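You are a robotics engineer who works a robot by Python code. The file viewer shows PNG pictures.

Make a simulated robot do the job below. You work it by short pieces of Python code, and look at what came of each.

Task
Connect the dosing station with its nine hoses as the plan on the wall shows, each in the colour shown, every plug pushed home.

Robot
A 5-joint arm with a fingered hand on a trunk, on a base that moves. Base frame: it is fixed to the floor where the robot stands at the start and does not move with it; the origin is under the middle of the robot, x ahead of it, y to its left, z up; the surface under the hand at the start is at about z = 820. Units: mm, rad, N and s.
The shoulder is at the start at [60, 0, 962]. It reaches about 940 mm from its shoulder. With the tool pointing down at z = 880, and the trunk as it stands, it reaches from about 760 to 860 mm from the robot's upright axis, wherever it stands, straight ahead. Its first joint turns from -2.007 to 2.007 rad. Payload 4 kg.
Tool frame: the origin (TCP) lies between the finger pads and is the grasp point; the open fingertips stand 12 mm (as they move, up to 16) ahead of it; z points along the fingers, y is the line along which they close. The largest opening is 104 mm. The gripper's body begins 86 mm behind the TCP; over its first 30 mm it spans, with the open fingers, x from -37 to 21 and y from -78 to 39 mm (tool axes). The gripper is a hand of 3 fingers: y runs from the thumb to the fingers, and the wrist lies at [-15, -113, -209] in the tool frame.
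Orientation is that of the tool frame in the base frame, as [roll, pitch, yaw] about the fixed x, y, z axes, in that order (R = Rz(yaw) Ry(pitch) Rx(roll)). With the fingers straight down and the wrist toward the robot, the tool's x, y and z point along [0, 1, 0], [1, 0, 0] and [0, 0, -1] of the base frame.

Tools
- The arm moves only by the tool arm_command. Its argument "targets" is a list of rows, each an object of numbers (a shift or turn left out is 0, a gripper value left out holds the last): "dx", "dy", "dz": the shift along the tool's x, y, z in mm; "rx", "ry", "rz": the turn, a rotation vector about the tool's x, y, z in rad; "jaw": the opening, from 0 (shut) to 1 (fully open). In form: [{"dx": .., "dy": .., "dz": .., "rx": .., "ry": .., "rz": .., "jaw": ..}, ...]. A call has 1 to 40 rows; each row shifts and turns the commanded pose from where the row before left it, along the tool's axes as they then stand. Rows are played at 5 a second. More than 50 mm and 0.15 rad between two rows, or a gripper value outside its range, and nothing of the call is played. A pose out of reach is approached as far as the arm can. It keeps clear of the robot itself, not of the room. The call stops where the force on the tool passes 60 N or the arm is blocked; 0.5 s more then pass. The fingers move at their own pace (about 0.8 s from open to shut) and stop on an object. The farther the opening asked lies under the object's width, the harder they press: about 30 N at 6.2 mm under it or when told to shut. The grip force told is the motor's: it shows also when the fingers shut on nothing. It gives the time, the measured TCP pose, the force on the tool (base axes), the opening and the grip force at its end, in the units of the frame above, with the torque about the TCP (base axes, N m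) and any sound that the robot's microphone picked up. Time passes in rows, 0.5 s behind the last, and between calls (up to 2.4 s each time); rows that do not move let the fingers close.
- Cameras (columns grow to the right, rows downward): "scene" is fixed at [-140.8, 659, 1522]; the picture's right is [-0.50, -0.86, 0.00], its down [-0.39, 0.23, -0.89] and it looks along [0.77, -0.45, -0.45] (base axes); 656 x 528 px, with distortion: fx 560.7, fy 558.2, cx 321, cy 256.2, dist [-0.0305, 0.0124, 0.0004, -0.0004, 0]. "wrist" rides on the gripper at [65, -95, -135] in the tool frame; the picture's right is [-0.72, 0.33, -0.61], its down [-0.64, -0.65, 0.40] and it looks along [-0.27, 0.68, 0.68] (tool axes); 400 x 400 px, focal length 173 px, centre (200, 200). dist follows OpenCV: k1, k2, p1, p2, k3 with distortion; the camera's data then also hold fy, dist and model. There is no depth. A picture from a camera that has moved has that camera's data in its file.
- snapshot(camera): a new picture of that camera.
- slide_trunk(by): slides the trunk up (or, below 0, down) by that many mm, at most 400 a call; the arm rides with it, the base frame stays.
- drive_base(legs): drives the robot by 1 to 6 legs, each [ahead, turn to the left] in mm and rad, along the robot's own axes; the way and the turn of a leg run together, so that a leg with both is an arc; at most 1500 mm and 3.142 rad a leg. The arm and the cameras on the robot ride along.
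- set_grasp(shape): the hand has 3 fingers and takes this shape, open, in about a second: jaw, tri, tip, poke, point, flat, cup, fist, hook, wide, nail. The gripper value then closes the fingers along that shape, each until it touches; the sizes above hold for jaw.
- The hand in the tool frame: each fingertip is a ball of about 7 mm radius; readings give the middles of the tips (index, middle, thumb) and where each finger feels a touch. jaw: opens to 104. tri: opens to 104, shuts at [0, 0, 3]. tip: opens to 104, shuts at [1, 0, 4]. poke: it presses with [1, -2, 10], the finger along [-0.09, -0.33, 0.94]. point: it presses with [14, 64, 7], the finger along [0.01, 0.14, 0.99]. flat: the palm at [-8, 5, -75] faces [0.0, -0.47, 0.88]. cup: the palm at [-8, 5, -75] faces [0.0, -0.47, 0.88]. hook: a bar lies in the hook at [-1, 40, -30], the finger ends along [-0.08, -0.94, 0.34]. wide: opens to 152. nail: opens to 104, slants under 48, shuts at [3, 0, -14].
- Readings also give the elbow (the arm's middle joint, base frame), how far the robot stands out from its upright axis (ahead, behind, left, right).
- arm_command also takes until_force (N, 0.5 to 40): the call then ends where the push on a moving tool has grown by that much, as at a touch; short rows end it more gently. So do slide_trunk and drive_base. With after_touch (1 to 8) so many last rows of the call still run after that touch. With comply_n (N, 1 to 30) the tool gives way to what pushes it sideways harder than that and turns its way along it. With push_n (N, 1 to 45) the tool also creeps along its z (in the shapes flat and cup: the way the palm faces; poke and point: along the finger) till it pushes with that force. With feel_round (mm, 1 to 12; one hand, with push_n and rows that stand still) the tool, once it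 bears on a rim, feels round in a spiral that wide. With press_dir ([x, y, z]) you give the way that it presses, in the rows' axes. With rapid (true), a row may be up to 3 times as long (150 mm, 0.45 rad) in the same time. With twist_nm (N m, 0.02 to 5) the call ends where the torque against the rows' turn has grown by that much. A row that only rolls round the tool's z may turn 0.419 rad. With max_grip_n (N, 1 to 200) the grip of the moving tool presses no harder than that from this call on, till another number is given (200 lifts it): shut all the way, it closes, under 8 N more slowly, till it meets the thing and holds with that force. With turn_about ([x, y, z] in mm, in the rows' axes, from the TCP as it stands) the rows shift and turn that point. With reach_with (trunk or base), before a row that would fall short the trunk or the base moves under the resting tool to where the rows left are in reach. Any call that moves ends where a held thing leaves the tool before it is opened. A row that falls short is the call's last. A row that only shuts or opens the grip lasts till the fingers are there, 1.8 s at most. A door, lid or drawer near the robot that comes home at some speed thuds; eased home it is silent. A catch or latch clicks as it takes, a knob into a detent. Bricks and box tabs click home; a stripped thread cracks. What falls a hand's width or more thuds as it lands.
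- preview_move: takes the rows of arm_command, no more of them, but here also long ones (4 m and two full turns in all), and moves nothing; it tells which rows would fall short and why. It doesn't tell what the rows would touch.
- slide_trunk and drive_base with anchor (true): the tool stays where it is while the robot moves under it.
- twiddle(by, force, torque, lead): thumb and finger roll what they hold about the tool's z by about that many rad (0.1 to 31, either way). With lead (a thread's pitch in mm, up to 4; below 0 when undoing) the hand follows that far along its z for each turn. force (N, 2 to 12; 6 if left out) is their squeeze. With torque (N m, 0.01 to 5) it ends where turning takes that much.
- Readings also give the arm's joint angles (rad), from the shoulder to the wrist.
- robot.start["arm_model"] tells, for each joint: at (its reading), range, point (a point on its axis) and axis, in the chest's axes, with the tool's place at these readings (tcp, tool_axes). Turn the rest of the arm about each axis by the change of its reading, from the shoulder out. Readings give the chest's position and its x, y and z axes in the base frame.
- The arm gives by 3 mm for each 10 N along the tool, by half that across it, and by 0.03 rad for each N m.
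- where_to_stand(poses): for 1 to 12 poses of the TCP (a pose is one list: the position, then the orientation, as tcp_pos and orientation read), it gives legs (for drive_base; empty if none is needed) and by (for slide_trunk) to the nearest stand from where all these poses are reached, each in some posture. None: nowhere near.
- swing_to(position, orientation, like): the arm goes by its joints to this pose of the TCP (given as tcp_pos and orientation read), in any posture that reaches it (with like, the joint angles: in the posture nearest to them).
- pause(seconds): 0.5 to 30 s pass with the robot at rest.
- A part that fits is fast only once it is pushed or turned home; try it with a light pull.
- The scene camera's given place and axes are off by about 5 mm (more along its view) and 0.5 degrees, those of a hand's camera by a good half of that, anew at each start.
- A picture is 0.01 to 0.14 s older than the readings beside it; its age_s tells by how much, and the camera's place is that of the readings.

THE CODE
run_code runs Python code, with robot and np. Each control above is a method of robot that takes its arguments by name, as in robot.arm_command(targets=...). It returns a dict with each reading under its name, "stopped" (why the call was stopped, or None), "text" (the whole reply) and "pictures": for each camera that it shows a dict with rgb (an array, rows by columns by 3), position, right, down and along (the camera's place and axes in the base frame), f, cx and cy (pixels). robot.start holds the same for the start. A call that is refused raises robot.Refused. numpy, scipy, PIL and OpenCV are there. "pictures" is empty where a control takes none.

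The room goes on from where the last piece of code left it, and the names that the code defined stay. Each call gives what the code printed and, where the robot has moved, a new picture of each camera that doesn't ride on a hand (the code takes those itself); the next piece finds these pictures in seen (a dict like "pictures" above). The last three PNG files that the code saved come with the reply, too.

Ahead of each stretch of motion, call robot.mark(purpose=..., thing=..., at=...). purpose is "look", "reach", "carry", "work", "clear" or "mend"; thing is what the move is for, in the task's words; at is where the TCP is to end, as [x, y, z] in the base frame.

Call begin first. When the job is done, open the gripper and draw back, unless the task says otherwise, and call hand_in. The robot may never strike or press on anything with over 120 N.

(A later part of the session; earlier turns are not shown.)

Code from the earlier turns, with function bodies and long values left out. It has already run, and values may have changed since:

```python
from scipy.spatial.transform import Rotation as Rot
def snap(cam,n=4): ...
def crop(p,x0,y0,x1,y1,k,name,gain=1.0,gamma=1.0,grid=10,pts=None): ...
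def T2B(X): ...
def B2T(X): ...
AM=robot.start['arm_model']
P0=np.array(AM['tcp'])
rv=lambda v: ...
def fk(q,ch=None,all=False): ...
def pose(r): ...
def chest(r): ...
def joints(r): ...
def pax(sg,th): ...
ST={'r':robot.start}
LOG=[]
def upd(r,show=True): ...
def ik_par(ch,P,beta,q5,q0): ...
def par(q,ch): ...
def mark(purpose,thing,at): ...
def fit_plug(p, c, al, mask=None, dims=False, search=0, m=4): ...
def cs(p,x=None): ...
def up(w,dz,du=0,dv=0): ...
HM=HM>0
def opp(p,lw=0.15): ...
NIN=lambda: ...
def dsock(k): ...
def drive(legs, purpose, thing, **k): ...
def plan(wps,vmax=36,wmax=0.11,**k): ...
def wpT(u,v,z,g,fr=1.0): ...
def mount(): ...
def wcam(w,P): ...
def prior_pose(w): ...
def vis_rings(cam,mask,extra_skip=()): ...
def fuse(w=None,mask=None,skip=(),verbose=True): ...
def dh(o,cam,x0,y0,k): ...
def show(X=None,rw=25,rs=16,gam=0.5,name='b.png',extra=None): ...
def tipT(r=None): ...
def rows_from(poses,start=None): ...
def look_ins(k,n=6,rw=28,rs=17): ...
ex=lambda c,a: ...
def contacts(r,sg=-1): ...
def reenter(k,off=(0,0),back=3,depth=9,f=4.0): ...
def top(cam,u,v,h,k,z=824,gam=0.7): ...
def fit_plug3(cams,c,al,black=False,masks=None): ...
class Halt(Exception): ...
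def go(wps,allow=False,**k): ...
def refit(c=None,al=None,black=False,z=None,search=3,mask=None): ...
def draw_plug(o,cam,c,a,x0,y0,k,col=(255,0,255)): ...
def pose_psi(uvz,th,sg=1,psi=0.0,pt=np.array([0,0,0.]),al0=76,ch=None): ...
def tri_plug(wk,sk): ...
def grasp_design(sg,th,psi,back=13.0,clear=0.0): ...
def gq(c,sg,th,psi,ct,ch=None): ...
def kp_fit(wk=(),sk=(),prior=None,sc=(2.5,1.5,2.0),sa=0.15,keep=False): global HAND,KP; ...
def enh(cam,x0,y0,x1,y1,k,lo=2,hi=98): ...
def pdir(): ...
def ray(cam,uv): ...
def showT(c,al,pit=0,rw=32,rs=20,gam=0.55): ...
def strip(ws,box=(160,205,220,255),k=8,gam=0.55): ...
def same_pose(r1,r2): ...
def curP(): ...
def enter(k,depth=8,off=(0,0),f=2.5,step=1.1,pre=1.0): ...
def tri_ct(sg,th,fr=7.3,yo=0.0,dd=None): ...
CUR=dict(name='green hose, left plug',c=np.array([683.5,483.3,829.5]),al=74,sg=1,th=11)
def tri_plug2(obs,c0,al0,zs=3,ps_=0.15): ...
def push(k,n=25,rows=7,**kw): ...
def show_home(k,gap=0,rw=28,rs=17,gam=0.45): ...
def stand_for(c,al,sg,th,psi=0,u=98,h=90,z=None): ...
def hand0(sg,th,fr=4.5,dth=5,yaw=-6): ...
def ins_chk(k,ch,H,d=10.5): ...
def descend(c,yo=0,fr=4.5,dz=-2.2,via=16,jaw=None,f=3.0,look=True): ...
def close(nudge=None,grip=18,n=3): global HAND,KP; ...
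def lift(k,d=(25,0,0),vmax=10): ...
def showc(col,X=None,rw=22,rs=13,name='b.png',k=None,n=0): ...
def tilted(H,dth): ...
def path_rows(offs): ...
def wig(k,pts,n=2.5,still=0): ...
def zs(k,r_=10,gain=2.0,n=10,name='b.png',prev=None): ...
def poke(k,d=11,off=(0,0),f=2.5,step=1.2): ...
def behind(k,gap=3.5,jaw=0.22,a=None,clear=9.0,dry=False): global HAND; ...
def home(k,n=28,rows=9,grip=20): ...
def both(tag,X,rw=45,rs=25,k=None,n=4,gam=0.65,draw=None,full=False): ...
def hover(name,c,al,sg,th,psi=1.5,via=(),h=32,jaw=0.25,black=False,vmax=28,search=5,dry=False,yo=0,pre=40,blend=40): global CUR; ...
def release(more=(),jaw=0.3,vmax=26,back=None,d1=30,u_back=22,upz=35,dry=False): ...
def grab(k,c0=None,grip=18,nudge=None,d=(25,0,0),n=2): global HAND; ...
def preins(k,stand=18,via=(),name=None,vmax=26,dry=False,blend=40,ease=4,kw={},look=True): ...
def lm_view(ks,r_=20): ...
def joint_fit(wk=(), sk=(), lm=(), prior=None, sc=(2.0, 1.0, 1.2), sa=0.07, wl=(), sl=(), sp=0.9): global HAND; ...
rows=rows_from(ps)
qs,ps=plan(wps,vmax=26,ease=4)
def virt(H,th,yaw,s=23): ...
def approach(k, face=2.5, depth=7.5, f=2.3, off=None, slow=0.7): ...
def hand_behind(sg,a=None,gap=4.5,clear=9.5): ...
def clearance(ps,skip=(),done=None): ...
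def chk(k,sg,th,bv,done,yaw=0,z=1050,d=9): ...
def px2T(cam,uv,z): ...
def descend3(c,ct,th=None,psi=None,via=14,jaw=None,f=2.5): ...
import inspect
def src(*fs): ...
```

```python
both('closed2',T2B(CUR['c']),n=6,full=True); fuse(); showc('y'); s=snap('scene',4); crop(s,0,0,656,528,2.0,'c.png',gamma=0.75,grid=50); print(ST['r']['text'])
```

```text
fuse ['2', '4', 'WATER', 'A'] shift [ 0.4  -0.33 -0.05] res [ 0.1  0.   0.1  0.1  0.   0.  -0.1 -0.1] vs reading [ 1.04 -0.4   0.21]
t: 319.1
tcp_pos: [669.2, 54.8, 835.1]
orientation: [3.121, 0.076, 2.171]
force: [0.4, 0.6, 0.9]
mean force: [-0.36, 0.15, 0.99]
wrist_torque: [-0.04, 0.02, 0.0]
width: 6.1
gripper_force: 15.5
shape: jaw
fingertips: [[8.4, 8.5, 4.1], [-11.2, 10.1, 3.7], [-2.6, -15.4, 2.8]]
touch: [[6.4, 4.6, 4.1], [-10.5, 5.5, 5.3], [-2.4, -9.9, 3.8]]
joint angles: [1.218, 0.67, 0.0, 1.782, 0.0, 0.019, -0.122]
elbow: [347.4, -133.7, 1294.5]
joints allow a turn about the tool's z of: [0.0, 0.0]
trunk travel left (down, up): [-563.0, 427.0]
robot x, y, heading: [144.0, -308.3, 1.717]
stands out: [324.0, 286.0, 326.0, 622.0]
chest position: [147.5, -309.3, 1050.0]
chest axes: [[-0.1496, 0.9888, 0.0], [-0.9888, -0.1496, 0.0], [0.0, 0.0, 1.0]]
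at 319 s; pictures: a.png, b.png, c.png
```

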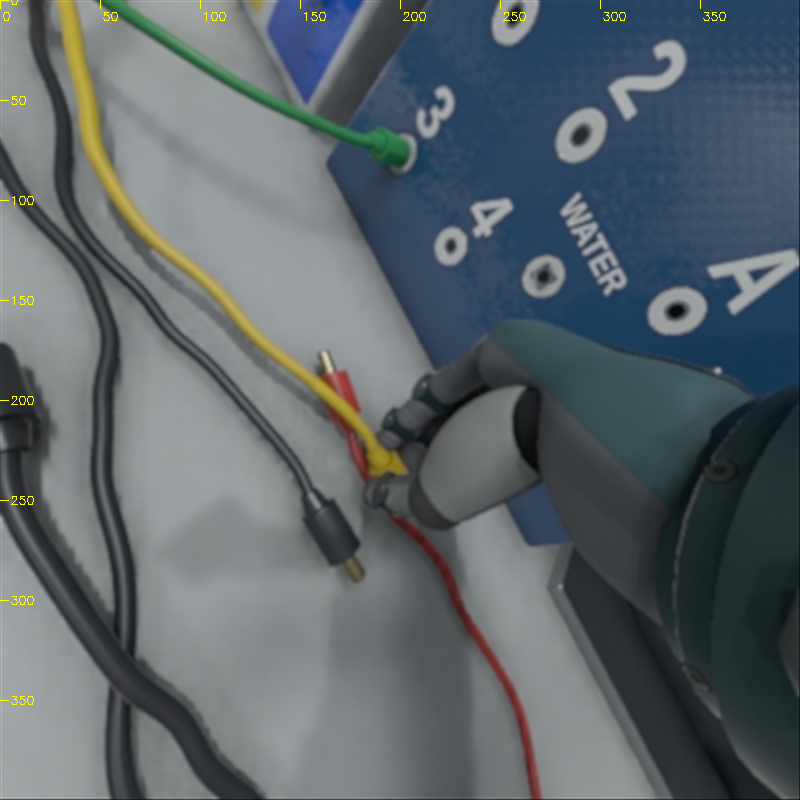

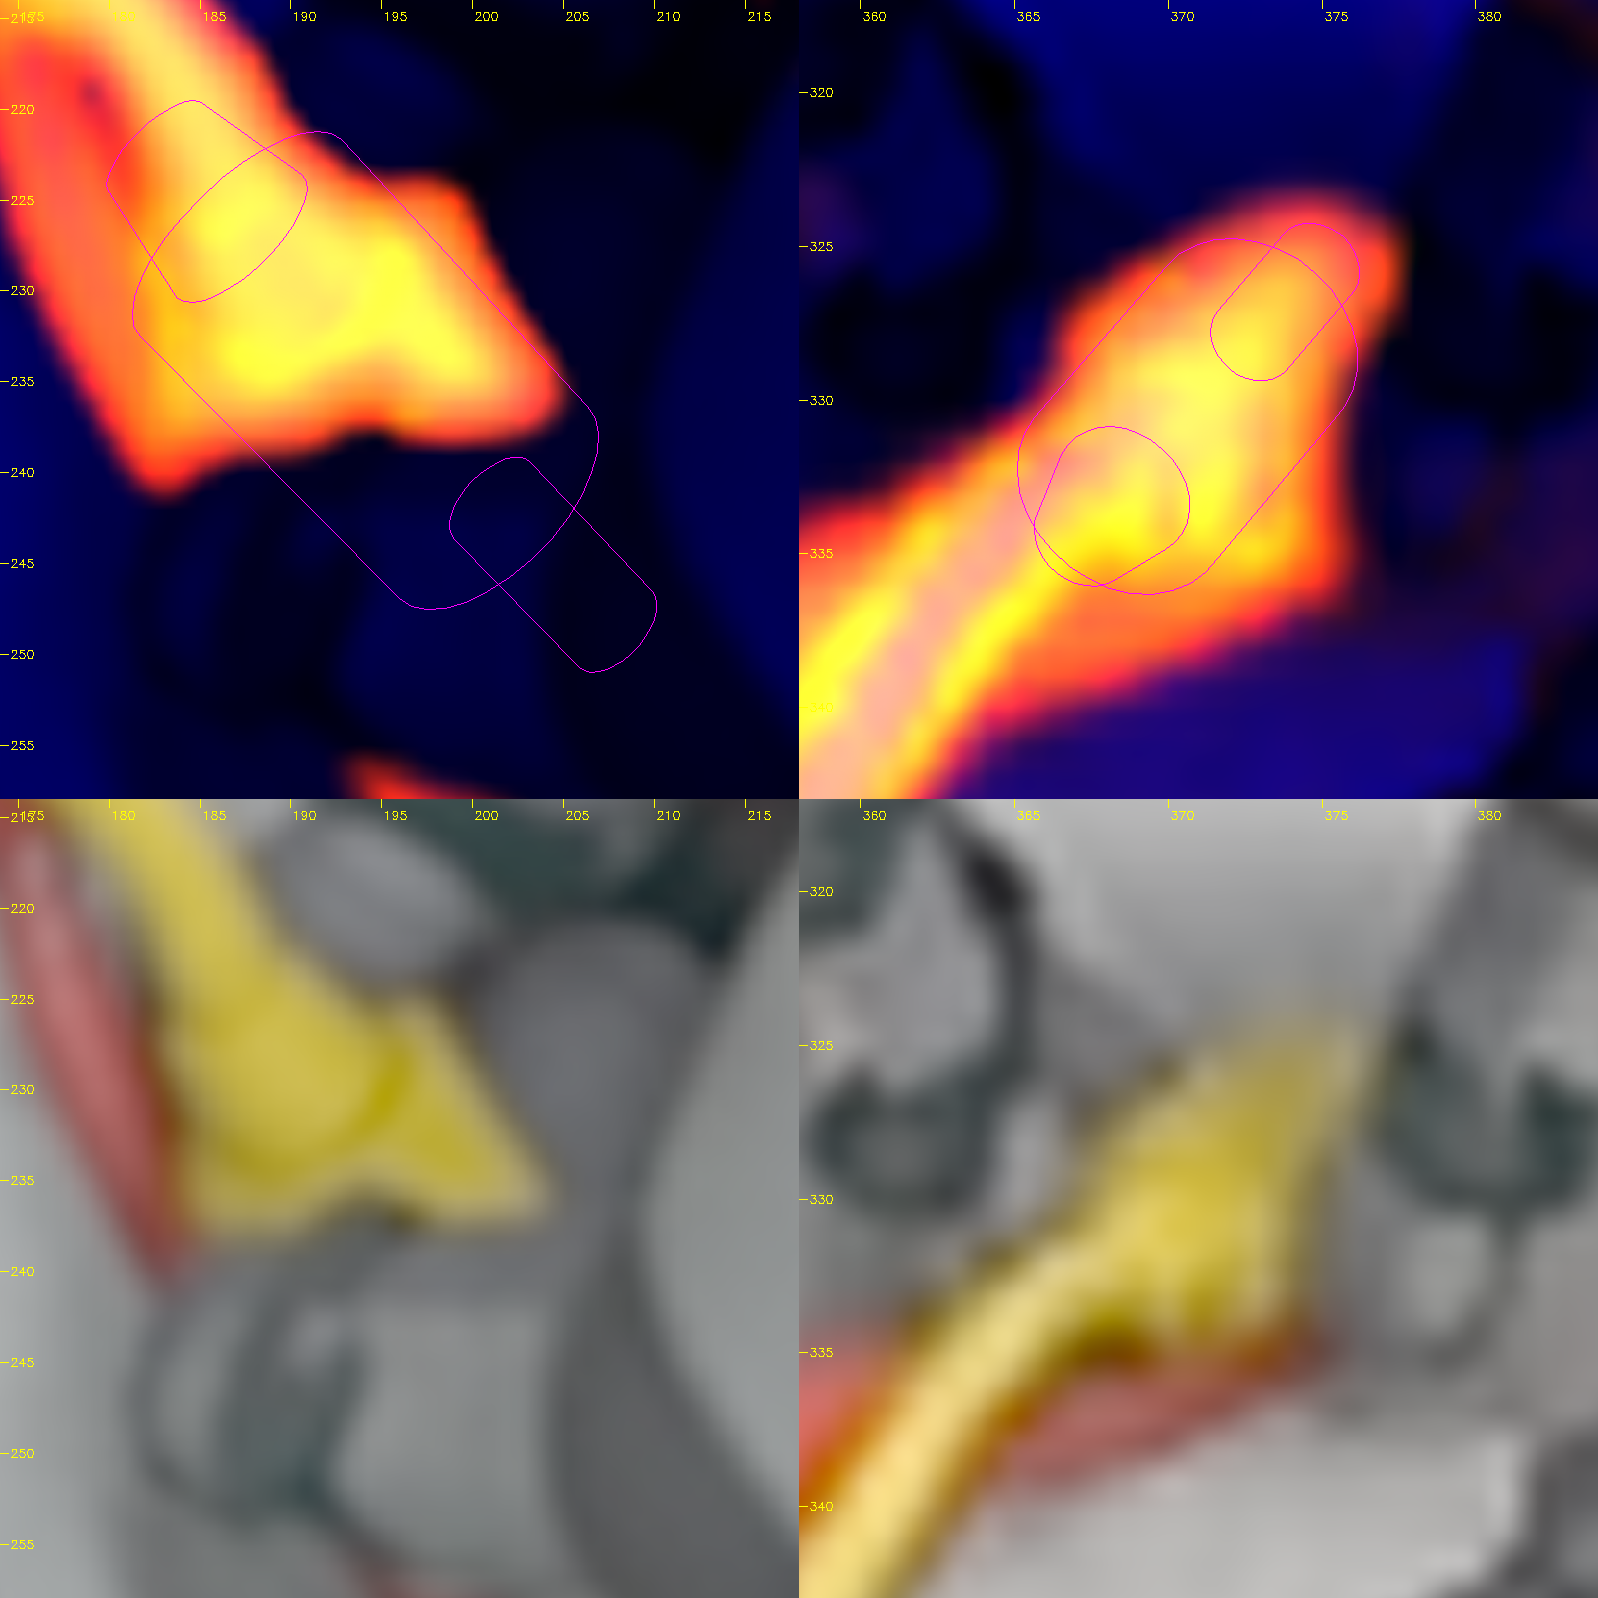

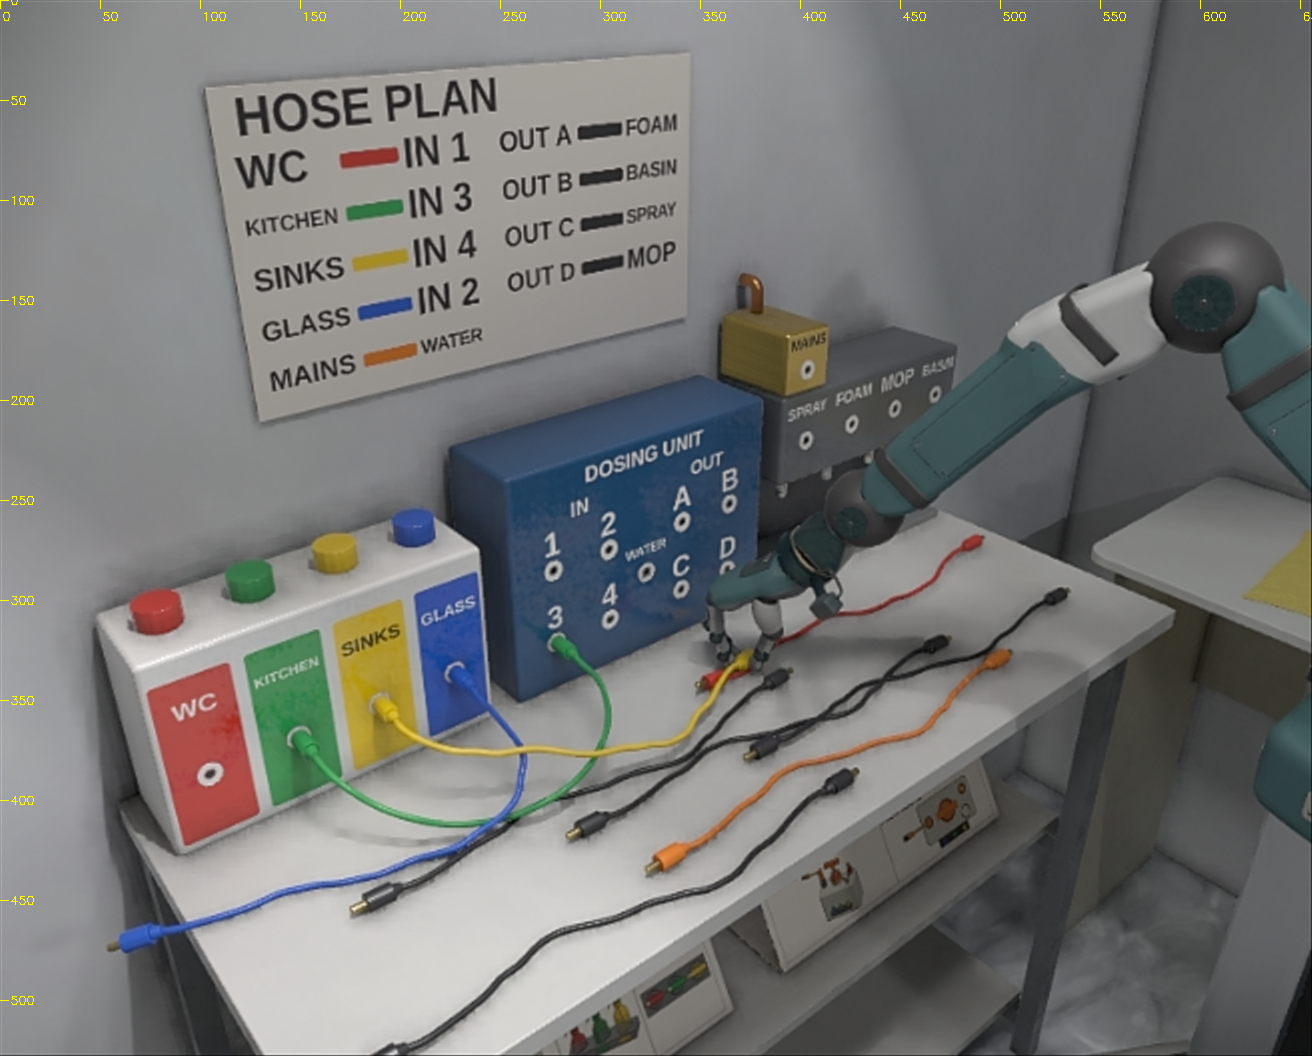

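```python
mark('mend','yellow hose, free plug',pose(ST['r'])[0])
r=upd(robot.arm_command(targets=[dict(jaw=0.24),{}],max_grip_n=18))
both('open',T2B(CUR['c']),n=8); p,R=fuse(mask=HM); showc('y')
```

```text
t 320.3 stop None tcpT [669.77 -48.44 834.6 ] F_T [ 0.28 -0.14 -0.8 ] Tq [0.01 0.02 0.  ] w 27.0 gf 0.1 tips [[5.4, 20.3, 3.9], [-10.9, 19.8, 3.6], [-0.2, -20.2, 3.5]] q [ 1.22  0.67  1.78  0.02 -0.12] base [  95.14 -326.7 ] 89.6 cz 1050.0 {'mean force': [-0.03, 0.27, 0.24], "joints allow a turn about the tool's z of": [0.0, 0.0]}
fuse ['2', '4', 'WATER', 'A'] shift [ 0.34 -0.28  0.21] res [ 0.1 -0.   0.   0.1  0.1 -0.  -0.1 -0. ] vs reading [ 0.92 -0.34  0.32]
at 320 s; pictures: scene, b.png
```

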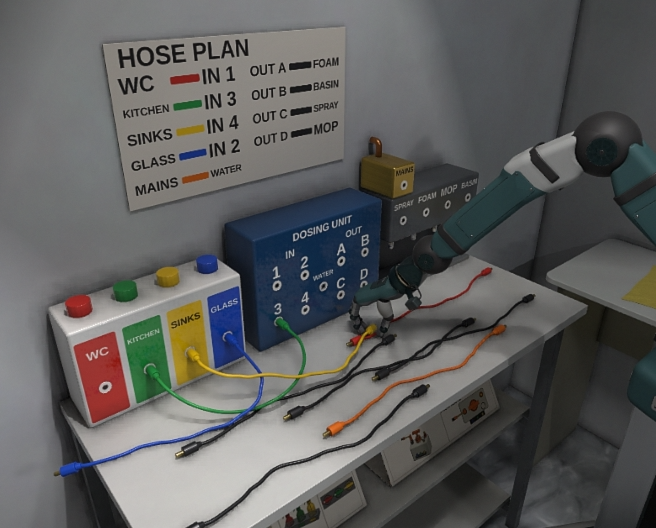

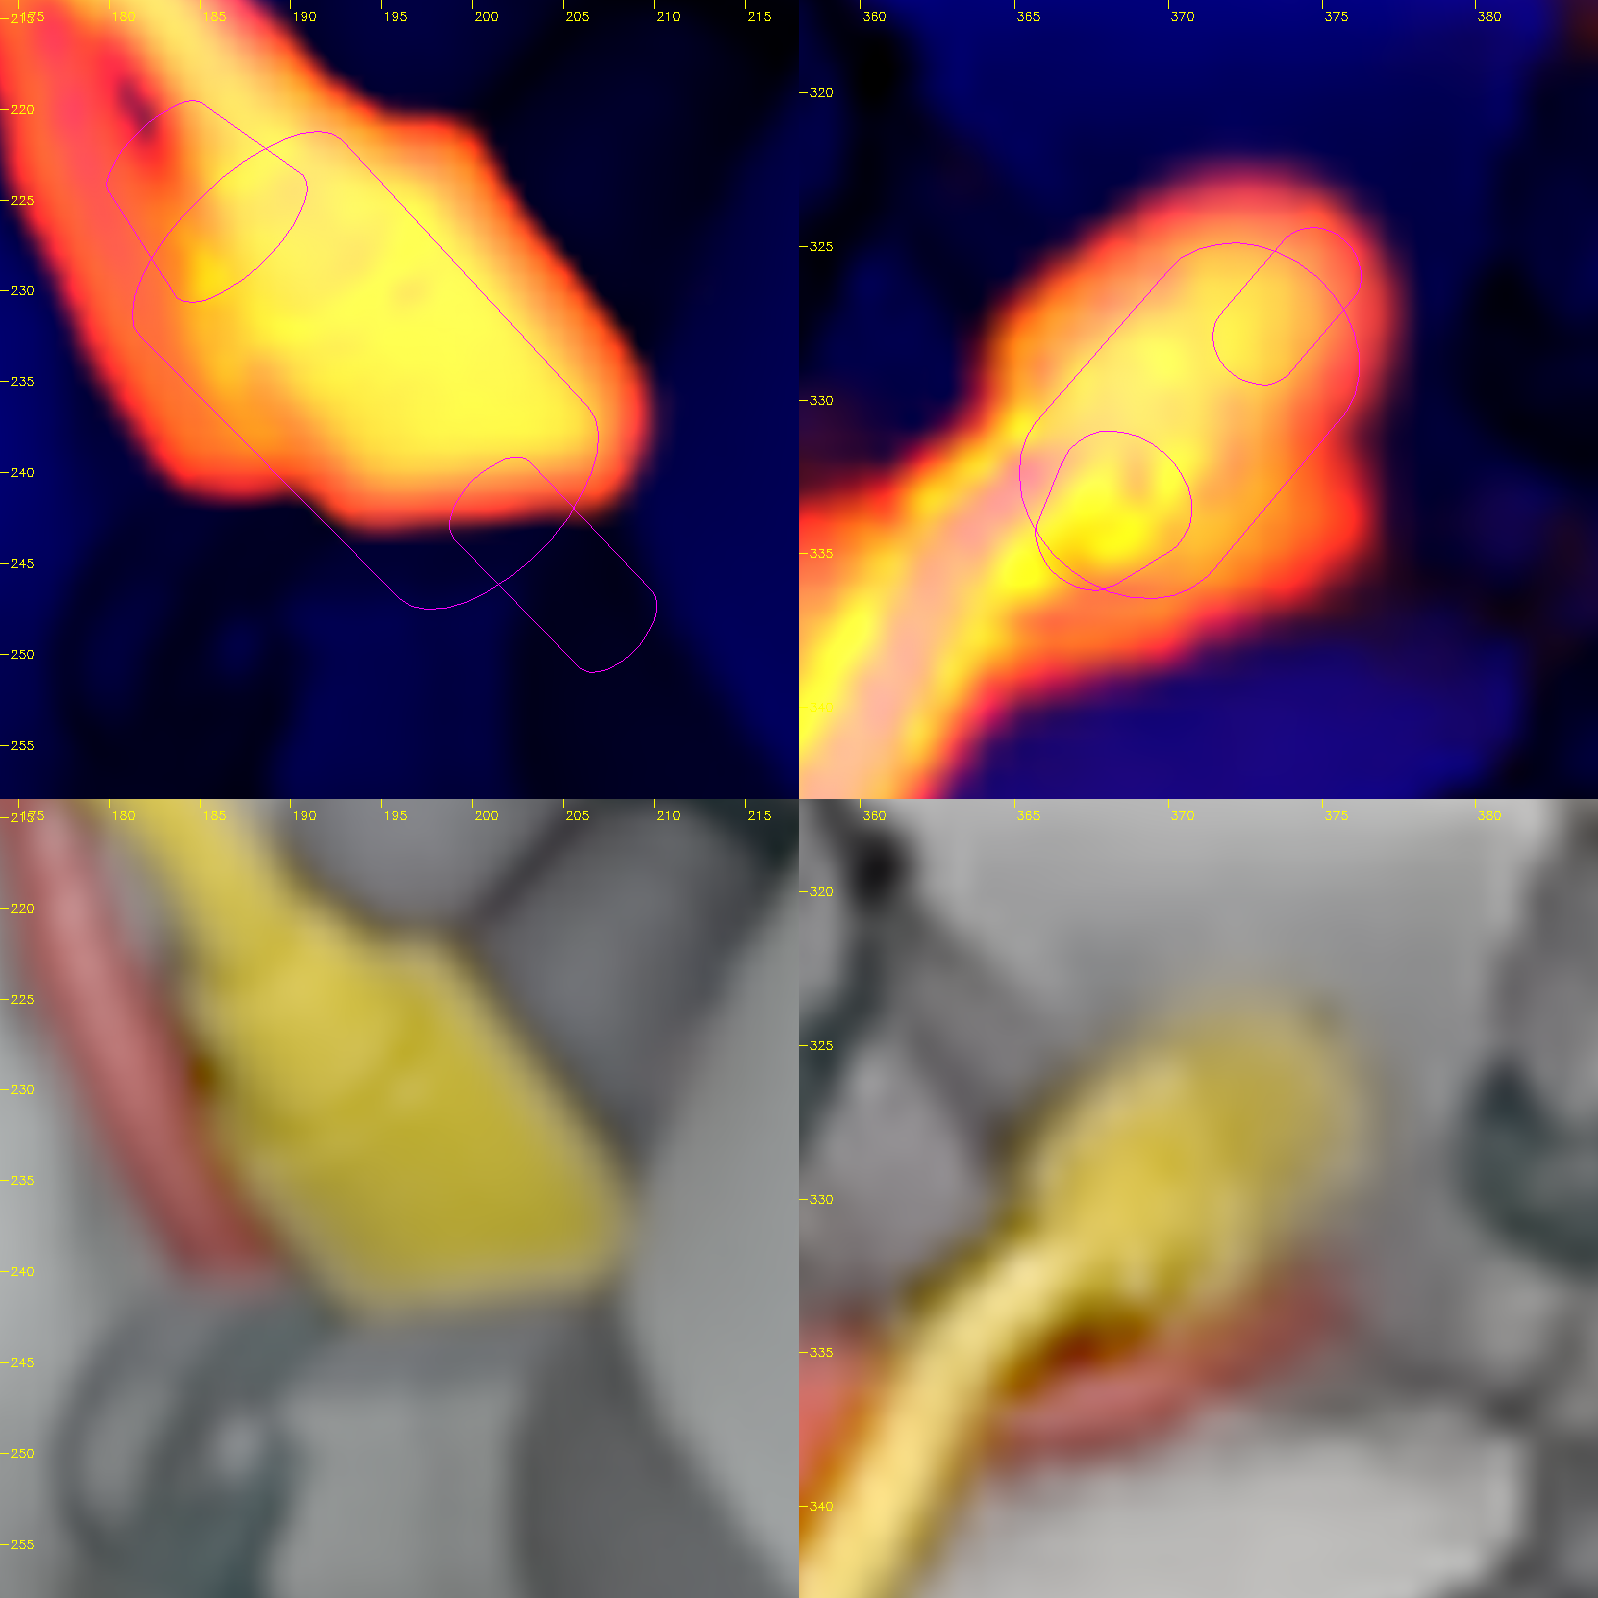

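```python
w=wcam(ST['W'],curP()); s=cs(ST['S'])
c,al,pit=tri_plug2([(w,[(-11.5,(192.3,227.8),0.8),(-19,(188.0,222.5),1.0),(0,(197.5,235),1.5)]),(s,[(-11.5,(368.9,331.2),0.5),(11.5,(372.2,327.6),0.6)])],CUR['c'],CUR['al'],zs=4)
p,R=curP(); print('in tool',R.T@(T2B(c)-p), R.T@T2B([np.cos(np.radians(al)),np.sin(np.radians(al)),0]))
showT(c,al,pit,rw=22,rs=13)
for z in (829,831,833):
    for cam,m in ((w,HM),(s,None)):
        f=fit_plug(opp(cam),np.r_[c[:2],z],al,mask=m); print(z,f[0],round(f[1],1),round(f[3],1),R.T@(T2B(f[0])-p))
```

```text
plug [675.58 -55.01 831.  ] [-65.81 -10.5 ] [-0.5  0.1 -0.   0.5  0.1 -0.  -0.8 -0.2  0.3 -0.3  0.7 -1.2]
in tool [-7.41  1.64  4.52] [-1.   -0.02  0.07]
829 [676.61 -56.73 829.  ] -82.9 4.9 [-9.25  1.78  6.67]
829 [676.96 -54.45 829.  ] -73.6 8.4 [-7.35  3.09  6.56]
831 [674.82 -56.39 831.  ] -83.2 4.5 [-8.33  0.36  4.57]
831 [675.03 -52.63 831.  ] -73.9 8.4 [-5.04  2.17  4.36]
833 [673.1  -56.23 833.  ] -83.1 4.3 [-7.6  -1.08  2.48]
833 [673.3  -51.43 833.  ] -73.5 8.6 [-3.36  1.17  2.2 ]
at 320 s; pictures: b.png
```

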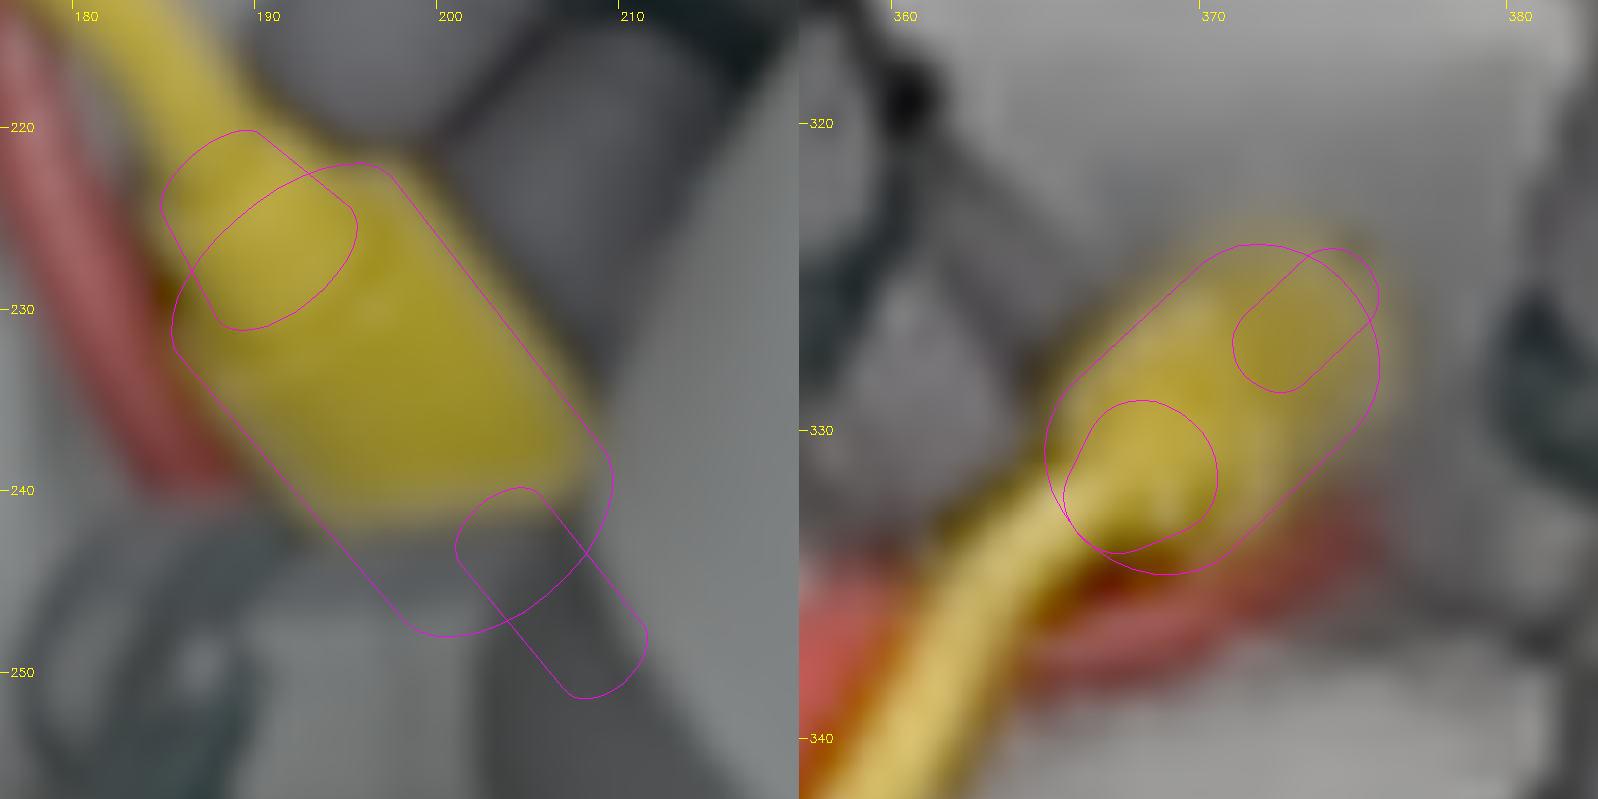

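```python
ch=chest(ST['r']); cc=np.array([675.4,-54.8,831.0])
for th in (4.5,2,0.5,0):
    q,e,al=gq(cc,-1,th,1,np.array([-2.4,0.2,4.3]),ch); p,R=fk(q,ch); print(th,q,round(al,1),B2T(p),e, 'lowest',B2T(p+np.array([[6,20,12],[-11,20,12],[0,-23,12.3]])@R.T)[:,2])
print(B2T(curP()[0]))
```

```text
4.5 [ 1.23  0.68  1.77  0.03 -0.13] -64.6 [673.98 -52.45 835.09] 4.993983684641695e-14 lowest [823.01 824.35 822.43]
2 [ 1.23  0.68  1.77  0.03 -0.06] -68.1 [674.19 -52.54 835.21] 1.7051155283606273e-13 lowest [823.36 823.95 822.52]
0.5 [ 1.23  0.68  1.77  0.03 -0.01] -70.2 [674.31 -52.6  835.27] 1.5724783466645659e-13 lowest [823.57 823.72 822.58]
0 [ 1.23  0.68  1.77  0.03 -0.  ] -70.9 [674.35 -52.62 835.3 ] 3.466044625862761e-13 lowest [823.65 823.65 822.6 ]
[670.69 -48.77 834.92]
at 320 s; pictures: none, as the robot has not moved
```

```python
q,e,al=gq(cc,-1,0.5,1,np.array([-2.4,0.2,4.3]),ch); q0=joints(ST['r'])
P0=curP(); P1=fk(q,ch)
ps=[]
for f in (0.35,0.8,1.0):
    ps.append((P0[0]+(P1[0]-P0[0])*f, P0[1]@rv(Rot.from_matrix(P0[1].T@P1[1]).as_rotvec()*f)))
rows=rows_from(ps,start=P0)+[dict(jaw=0.0),{},{}]
mark('mend','yellow hose, free plug',P1[0])
r=upd(robot.arm_command(targets=rows,max_grip_n=18))
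CUR.update(c=cc,th=9.5,ct=np.array([-2.6,-1,4.5]),al=-70)
HAND=dict(c=CUR['ct'].copy(),a=pax(-1,9.5)); KP=[]
both('closed3',T2B(cc),n=8); fuse(); showc('y')
```

```text
Traceback (most recent call last):
  File "code212", line 2, in <module>
    P0=curP(); P1=fk(q,ch)
                  ~~^^^^^^
  File "code6", line 17, in fk
    p=R@P0+t; Rt=R@R0
      ~^~~
ValueError: setting an array element with a sequence. The requested array has an inhomogeneous shape after 2 dimensions. The detected shape was (2, 3) + inhomogeneous part.
at 320 s; pictures: none, as the robot has not moved
```

```python
import linecache
import re
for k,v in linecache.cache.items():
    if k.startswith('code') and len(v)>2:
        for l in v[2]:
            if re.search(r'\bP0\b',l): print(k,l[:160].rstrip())
P0=np.array(AM['tcp'])
print(fk(joints(ST['r']),chest(ST['r']))[0],pose(ST['r'])[0])
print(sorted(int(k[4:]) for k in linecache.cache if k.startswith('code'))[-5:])
```

```text
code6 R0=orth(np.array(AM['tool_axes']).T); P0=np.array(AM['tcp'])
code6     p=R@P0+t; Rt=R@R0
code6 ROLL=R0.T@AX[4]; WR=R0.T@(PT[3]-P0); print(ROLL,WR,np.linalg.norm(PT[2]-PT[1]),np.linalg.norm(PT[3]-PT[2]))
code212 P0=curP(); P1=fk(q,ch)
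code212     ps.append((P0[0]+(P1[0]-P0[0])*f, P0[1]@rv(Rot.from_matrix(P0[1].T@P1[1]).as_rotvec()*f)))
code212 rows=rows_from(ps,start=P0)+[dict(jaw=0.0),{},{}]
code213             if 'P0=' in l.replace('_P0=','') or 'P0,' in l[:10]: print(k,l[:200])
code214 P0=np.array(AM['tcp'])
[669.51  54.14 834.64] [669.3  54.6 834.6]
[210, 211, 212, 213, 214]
at 320 s; pictures: none, as the robot has not moved
```

```python
def interp_rows(Pb,fr=(0.35,0.8,1.0),Pa=None):
    Pa=Pa or curP(); w_=Rot.from_matrix(Pa[1].T@Pb[1]).as_rotvec()
    return rows_from([(Pa[0]+(Pb[0]-Pa[0])*f,Pa[1]@rv(w_*f)) for f in fr],start=Pa)
def regrip(c3,th,ct,psi=1,grip=18,purpose='mend',n=2):
    ch=chest(ST['r']); q,e,al=gq(np.array(c3,float),CUR['sg'],th,psi,np.array(ct,float),ch); assert e<0.05; Pb=fk(q,ch)
    mark(purpose,CUR['name'],Pb[0]); return upd(robot.arm_command(targets=interp_rows(Pb)+[dict(jaw=0.0)]+[{}]*n,max_grip_n=grip))
r=regrip([675.4,-54.8,831.0],0.5,[-2.4,0.2,4.3])
CUR.update(c=np.array([675.4,-54.8,831.0]),th=9.5,ct=np.array([-2.6,-1,4.5]),al=-70)
HAND=dict(c=CUR['ct'].copy(),a=pax(-1,9.5)); KP=[]
both('closed3',T2B(CUR['c']),n=8); fuse(); showc('y')
```

```text
t 322.7 stop None tcpT [672.51 -53.01 835.4 ] F_T [ 0.24  0.27 -0.3 ] Tq [ 0.02 -0.05  0.  ] w 5.5 gf 17.6 tips [[7.7, 8.2, 5.3], [-11.8, 10.9, 3.9], [-0.4, -16.2, 4.0]] q [ 1.23  0.67  1.77  0.04 -0.02] base [  95.14 -326.7 ] 89.6 cz 1050.0 {'mean force': [-0.12, 0.17, 0.46], 'touch': [[7.7, 4.5, 4.2], [-11.9, 6.0, 4.8], [0.1, -11.4, 2.0]], "joints allow a turn about the tool's z of": [0.0, 0.0]}
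fuse ['2', '4', 'WATER', 'A'] shift [0.64 0.42 0.37] res [ 0.1  0.   0.1 -0.   0.  -0.  -0.2 -0.1] vs reading [1.37 0.29 0.43]
at 323 s; pictures: scene, b.png
```

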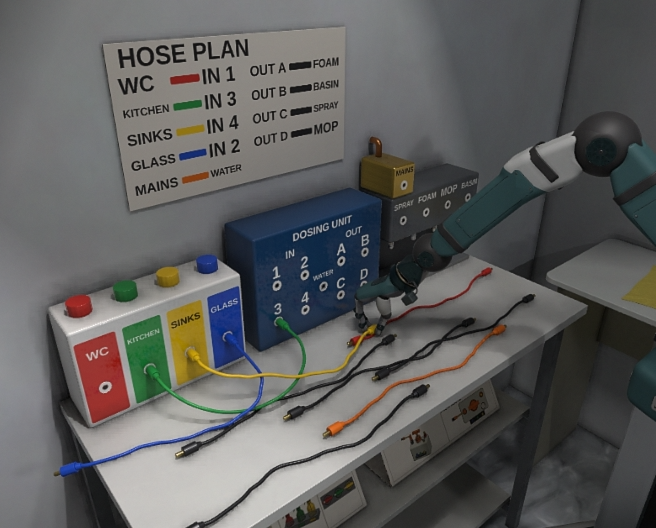

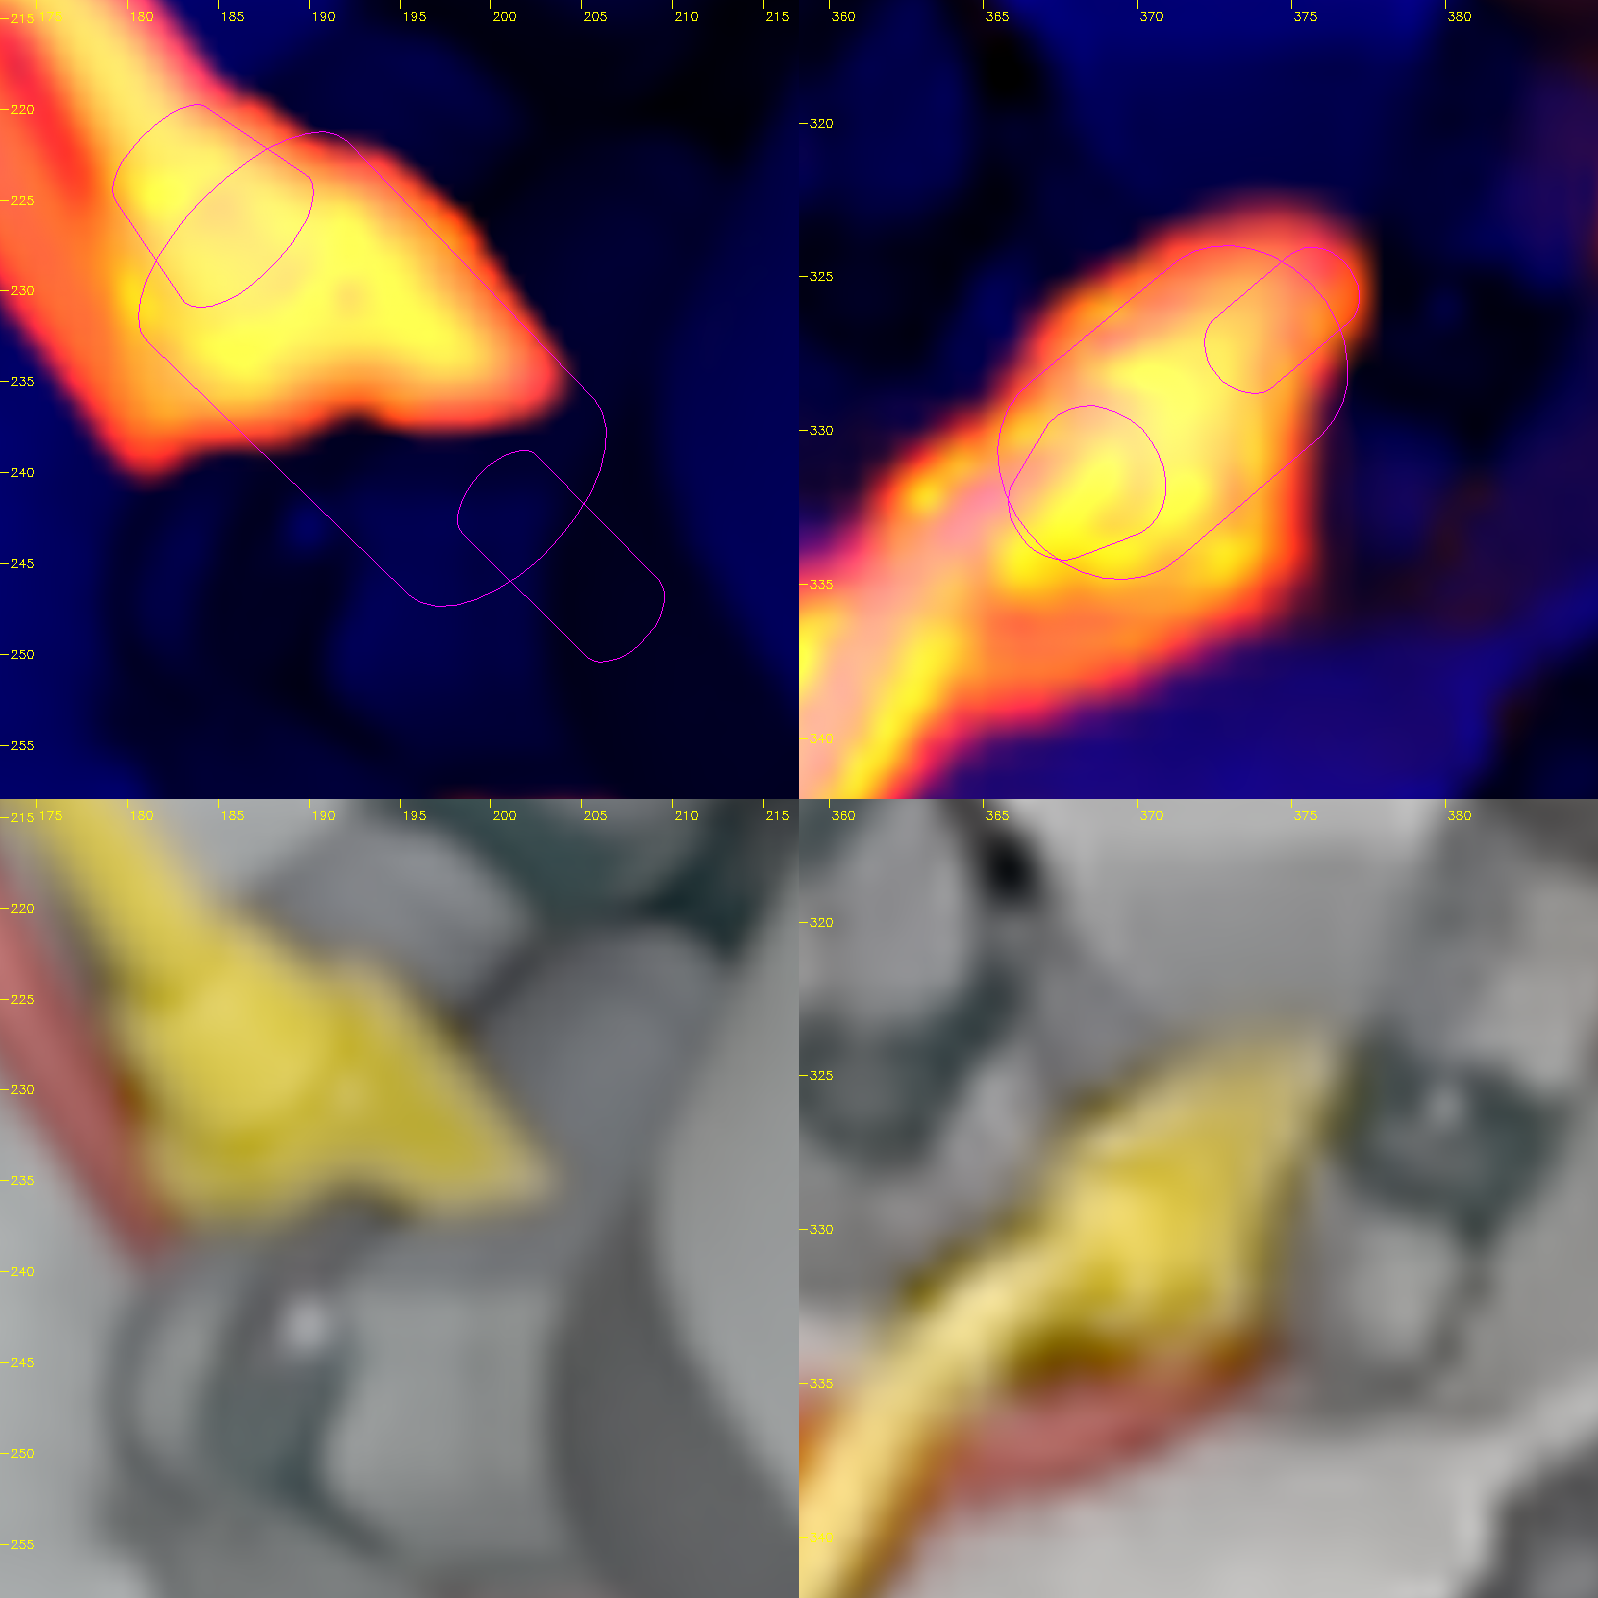

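```python
last=None
for L in LOG:
    if L.get('gripper_force',0)>8 and L.get('touch') and L.get('shape')=='jaw':
        if last is None or abs(L['width']-last)>0.8 or L['t']-lt>8:
            print(L['t'],'w',L['width'],'gf',L['gripper_force'],L['fingertips'],L['touch'],B2T(np.array(L['tcp_pos'])).round(0))
        last=L['width']; lt=L['t']
    else: last=None
```

```text
23.8 w 7.4 gf 24.5 [[13.6, 6.0, 3.2], [-10.0, 13.2, 4.0], [-1.6, -12.7, 3.5]] [[12.3, 3.3, 1.7], [-10.3, 9.2, 6.7], [0.3, -8.4, 3.6]] [682.  43. 835.]
57.3 w 9.2 gf 17.6 [[7.6, 10.7, 3.6], [-11.3, 9.7, 4.0], [-1.1, -12.9, 2.2]] [[5.5, 6.3, 3.3], [-9.8, 5.4, 6.7], [-0.8, -7.2, 4.5]] [ 651. -147.  835.]
59.0 w 7.0 gf 17.3 [[7.6, 10.7, 3.6], [-10.5, 10.2, 4.5], [-1.5, -13.0, 3.5]] [[5.5, 7.0, 5.2], [-10.3, 6.0, 6.4], [-1.9, -8.4, 4.2]] [ 650. -147.  923.]
65.8 w 4.5 gf 21.0 [[7.4, 9.3, 3.8], [-11.6, 8.4, 4.2], [-0.9, -13.5, 2.5]] [[6.1, 6.0, 6.0], [-10.8, 4.7, 5.4], [-0.9, -7.7, 4.3]] [734. 128. 885.]
68.5 w 2.2 gf 21.2 [[1.9, 8.6, 3.5], [-11.3, 7.4, 3.8], [2.1, -13.4, 3.0]] [[0.9, 6.1, 5.4], [-8.3, 4.5, 8.1], [-1.2, -9.6, 4.4]] [734. 127. 888.]
170.9 w 11.0 gf 15.7 [[5.8, 13.5, 4.2], [-10.7, 14.4, 2.7], [0.1, -12.6, 2.9]] [[6.0, 9.5, 3.6], [-11.0, 9.2, 4.6], [-0.6, -7.1, 2.9]] [681. 482. 835.]
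182.6 w 11.5 gf 16.0 [[6.9, 13.4, 3.2], [-12.0, 16.4, 3.9], [-3.9, -10.1, 3.2]] [[4.9, 8.8, 4.6], [-11.1, 13.6, 3.7], [-2.6, -6.2, 3.3]] [758. 400. 900.]
188.1 w 10.0 gf 25.8 [[7.6, 11.1, 4.7], [-11.5, 13.5, 3.7], [-2.9, -10.6, 1.9]] [[6.7, 6.8, 4.7], [-9.1, 10.8, 4.3], [-1.8, -7.7, 3.1]] [755. 400. 899.]
208.5 w 12.6 gf 12.0 [[6.9, 12.5, 5.1], [-11.9, 12.1, 3.4], [-0.3, -18.7, 3.2]] [[8.5, 10.7, 10.1], None, [0.2, -10.9, 4.5]] [653.  46. 834.]
209.6 w 11.4 gf 15.6 [[6.2, 11.8, 4.4], [-10.5, 11.1, 4.2], [-0.4, -13.8, 2.5]] [[6.2, 8.4, 3.3], [-10.9, 6.0, 4.9], [0.2, -9.2, 3.2]] [652.  46. 833.]
218.4 w 12.1 gf 18.0 [[5.8, 13.4, 4.1], [-11.3, 12.1, 3.6], [0.3, -13.6, 3.1]] [[6.4, 8.6, 4.5], [-11.3, 6.7, 5.6], [0.2, -9.1, 2.9]] [652.  49. 833.]
226.2 w 10.7 gf 18.1 [[5.9, 12.8, 3.5], [-9.7, 11.8, 4.2], [0.8, -13.5, 2.5]] [[6.1, 9.3, 4.1], [-10.7, 6.7, 6.1], [0.8, -7.6, 3.0]] [740. 124. 881.]
232.6 w 10.9 gf 18.0 [[5.9, 12.8, 3.5], [-11.4, 10.6, 3.5], [0.0, -12.6, 3.3]] [[5.7, 8.9, 3.6], [-9.5, 6.8, 5.1], [-0.4, -9.6, 3.1]] [742. 126. 884.]
241.8 w 0.0 gf 20.1 [[6.6, 7.5, 4.9], [-11.1, 9.0, 2.7], [1.9, -8.8, 4.2]] [None, [-13.4, 5.8, 4.6], [-2.9, -5.5, 5.1]] [732. 125. 882.]
251.7 w 14.4 gf 18.3 [[6.1, 12.8, 2.8], [-10.7, 14.1, 2.6], [-0.3, -12.5, 2.4]] [[5.7, 8.1, 3.2], [-11.1, 8.6, 2.7], [-0.4, -8.1, 2.7]] [715.  45. 832.]
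257.2 w 13.6 gf 17.9 [[5.2, 13.2, 3.7], [-10.7, 14.1, 2.6], [-0.3, -12.5, 2.4]] [[5.0, 8.2, 2.6], [-10.5, 8.9, 2.4], [-0.6, -7.9, 3.5]] [727. 320. 899.]
268.5 w 10.8 gf 24.1 [[8.5, 11.4, 3.9], [-11.8, 13.6, 3.3], [-1.2, -11.6, 2.4]] [[6.9, 8.0, 3.7], [-11.0, 9.3, -0.3], [-0.4, -6.9, 1.7]] [735. 322. 894.]
284.9 w 11.2 gf 22.0 [[5.1, 12.4, 3.8], [-11.1, 11.4, 4.4], [-0.9, -12.7, 2.9]] [[5.8, 8.9, 2.6], [-10.3, 5.8, 3.4], [-1.1, -9.3, 3.4]] [546. 364. 832.]
302.8 w 0.1 gf 19.3 [[2.5, 9.9, 4.5], [-14.6, 5.6, 6.2], [-4.6, -8.7, 4.5]] [[6.0, 8.3, 5.0], None, [-2.0, -3.0, 4.9]] [735. 320. 896.]
319.1 w 6.1 gf 15.5 [[8.4, 8.5, 4.1], [-11.2, 10.1, 3.7], [-2.6, -15.4, 2.8]] [[6.4, 4.6, 4.1], [-10.5, 5.5, 5.3], [-2.4, -9.9, 3.8]] [670. -48. 835.]
322.7 w 5.5 gf 17.6 [[7.7, 8.2, 5.3], [-11.8, 10.9, 3.9], [-0.4, -16.2, 4.0]] [[7.7, 4.5, 4.2], [-11.9, 6.0, 4.8], [0.1, -11.4, 2.0]] [673. -53. 835.]
at 323 s; pictures: none, as the robot has not moved
```

```python
HAND=dict(c=np.array([-2.8,-3.0,3.6]),a=hand0(-1,8,dth=0,yaw=4)['a'])
r=lift('4',d=(30,0,0),vmax=9); showc('y')
```

```text
6 rows max 7.1 0.0 every row is in reach
t 324.5 stop None tcpT [672.92 -53.58 866.6 ] F_T [0.27 0.46 0.  ] Tq [-0.01 -0.01  0.02] w 5.3 gf 18.3 tips [[6.2, 10.0, 4.7], [-11.8, 10.9, 3.9], [-0.1, -15.7, 2.5]] q [ 1.23  0.61  1.77  0.09 -0.02] base [  95.14 -326.7 ] 89.6 cz 1050.0 {'touch': [[6.3, 6.8, 4.3], [-12.0, 6.7, 4.9], [-0.6, -11.2, 3.4]], "joints allow a turn about the tool's z of": [0.0, 0.0]}
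  err [-0.13 -0.64  0.76] [-1.1 -2.5  1.1]
fuse ['1', '2', '4', 'WATER', 'A'] shift [0.56 0.22 0.01] res [ 0.2 -0.   0.  -0.   0.1 -0.   0.  -0.  -0.3 -0. ] vs reading [-0.07  0.04 -1.17]
at 325 s; pictures: scene, b.png
```

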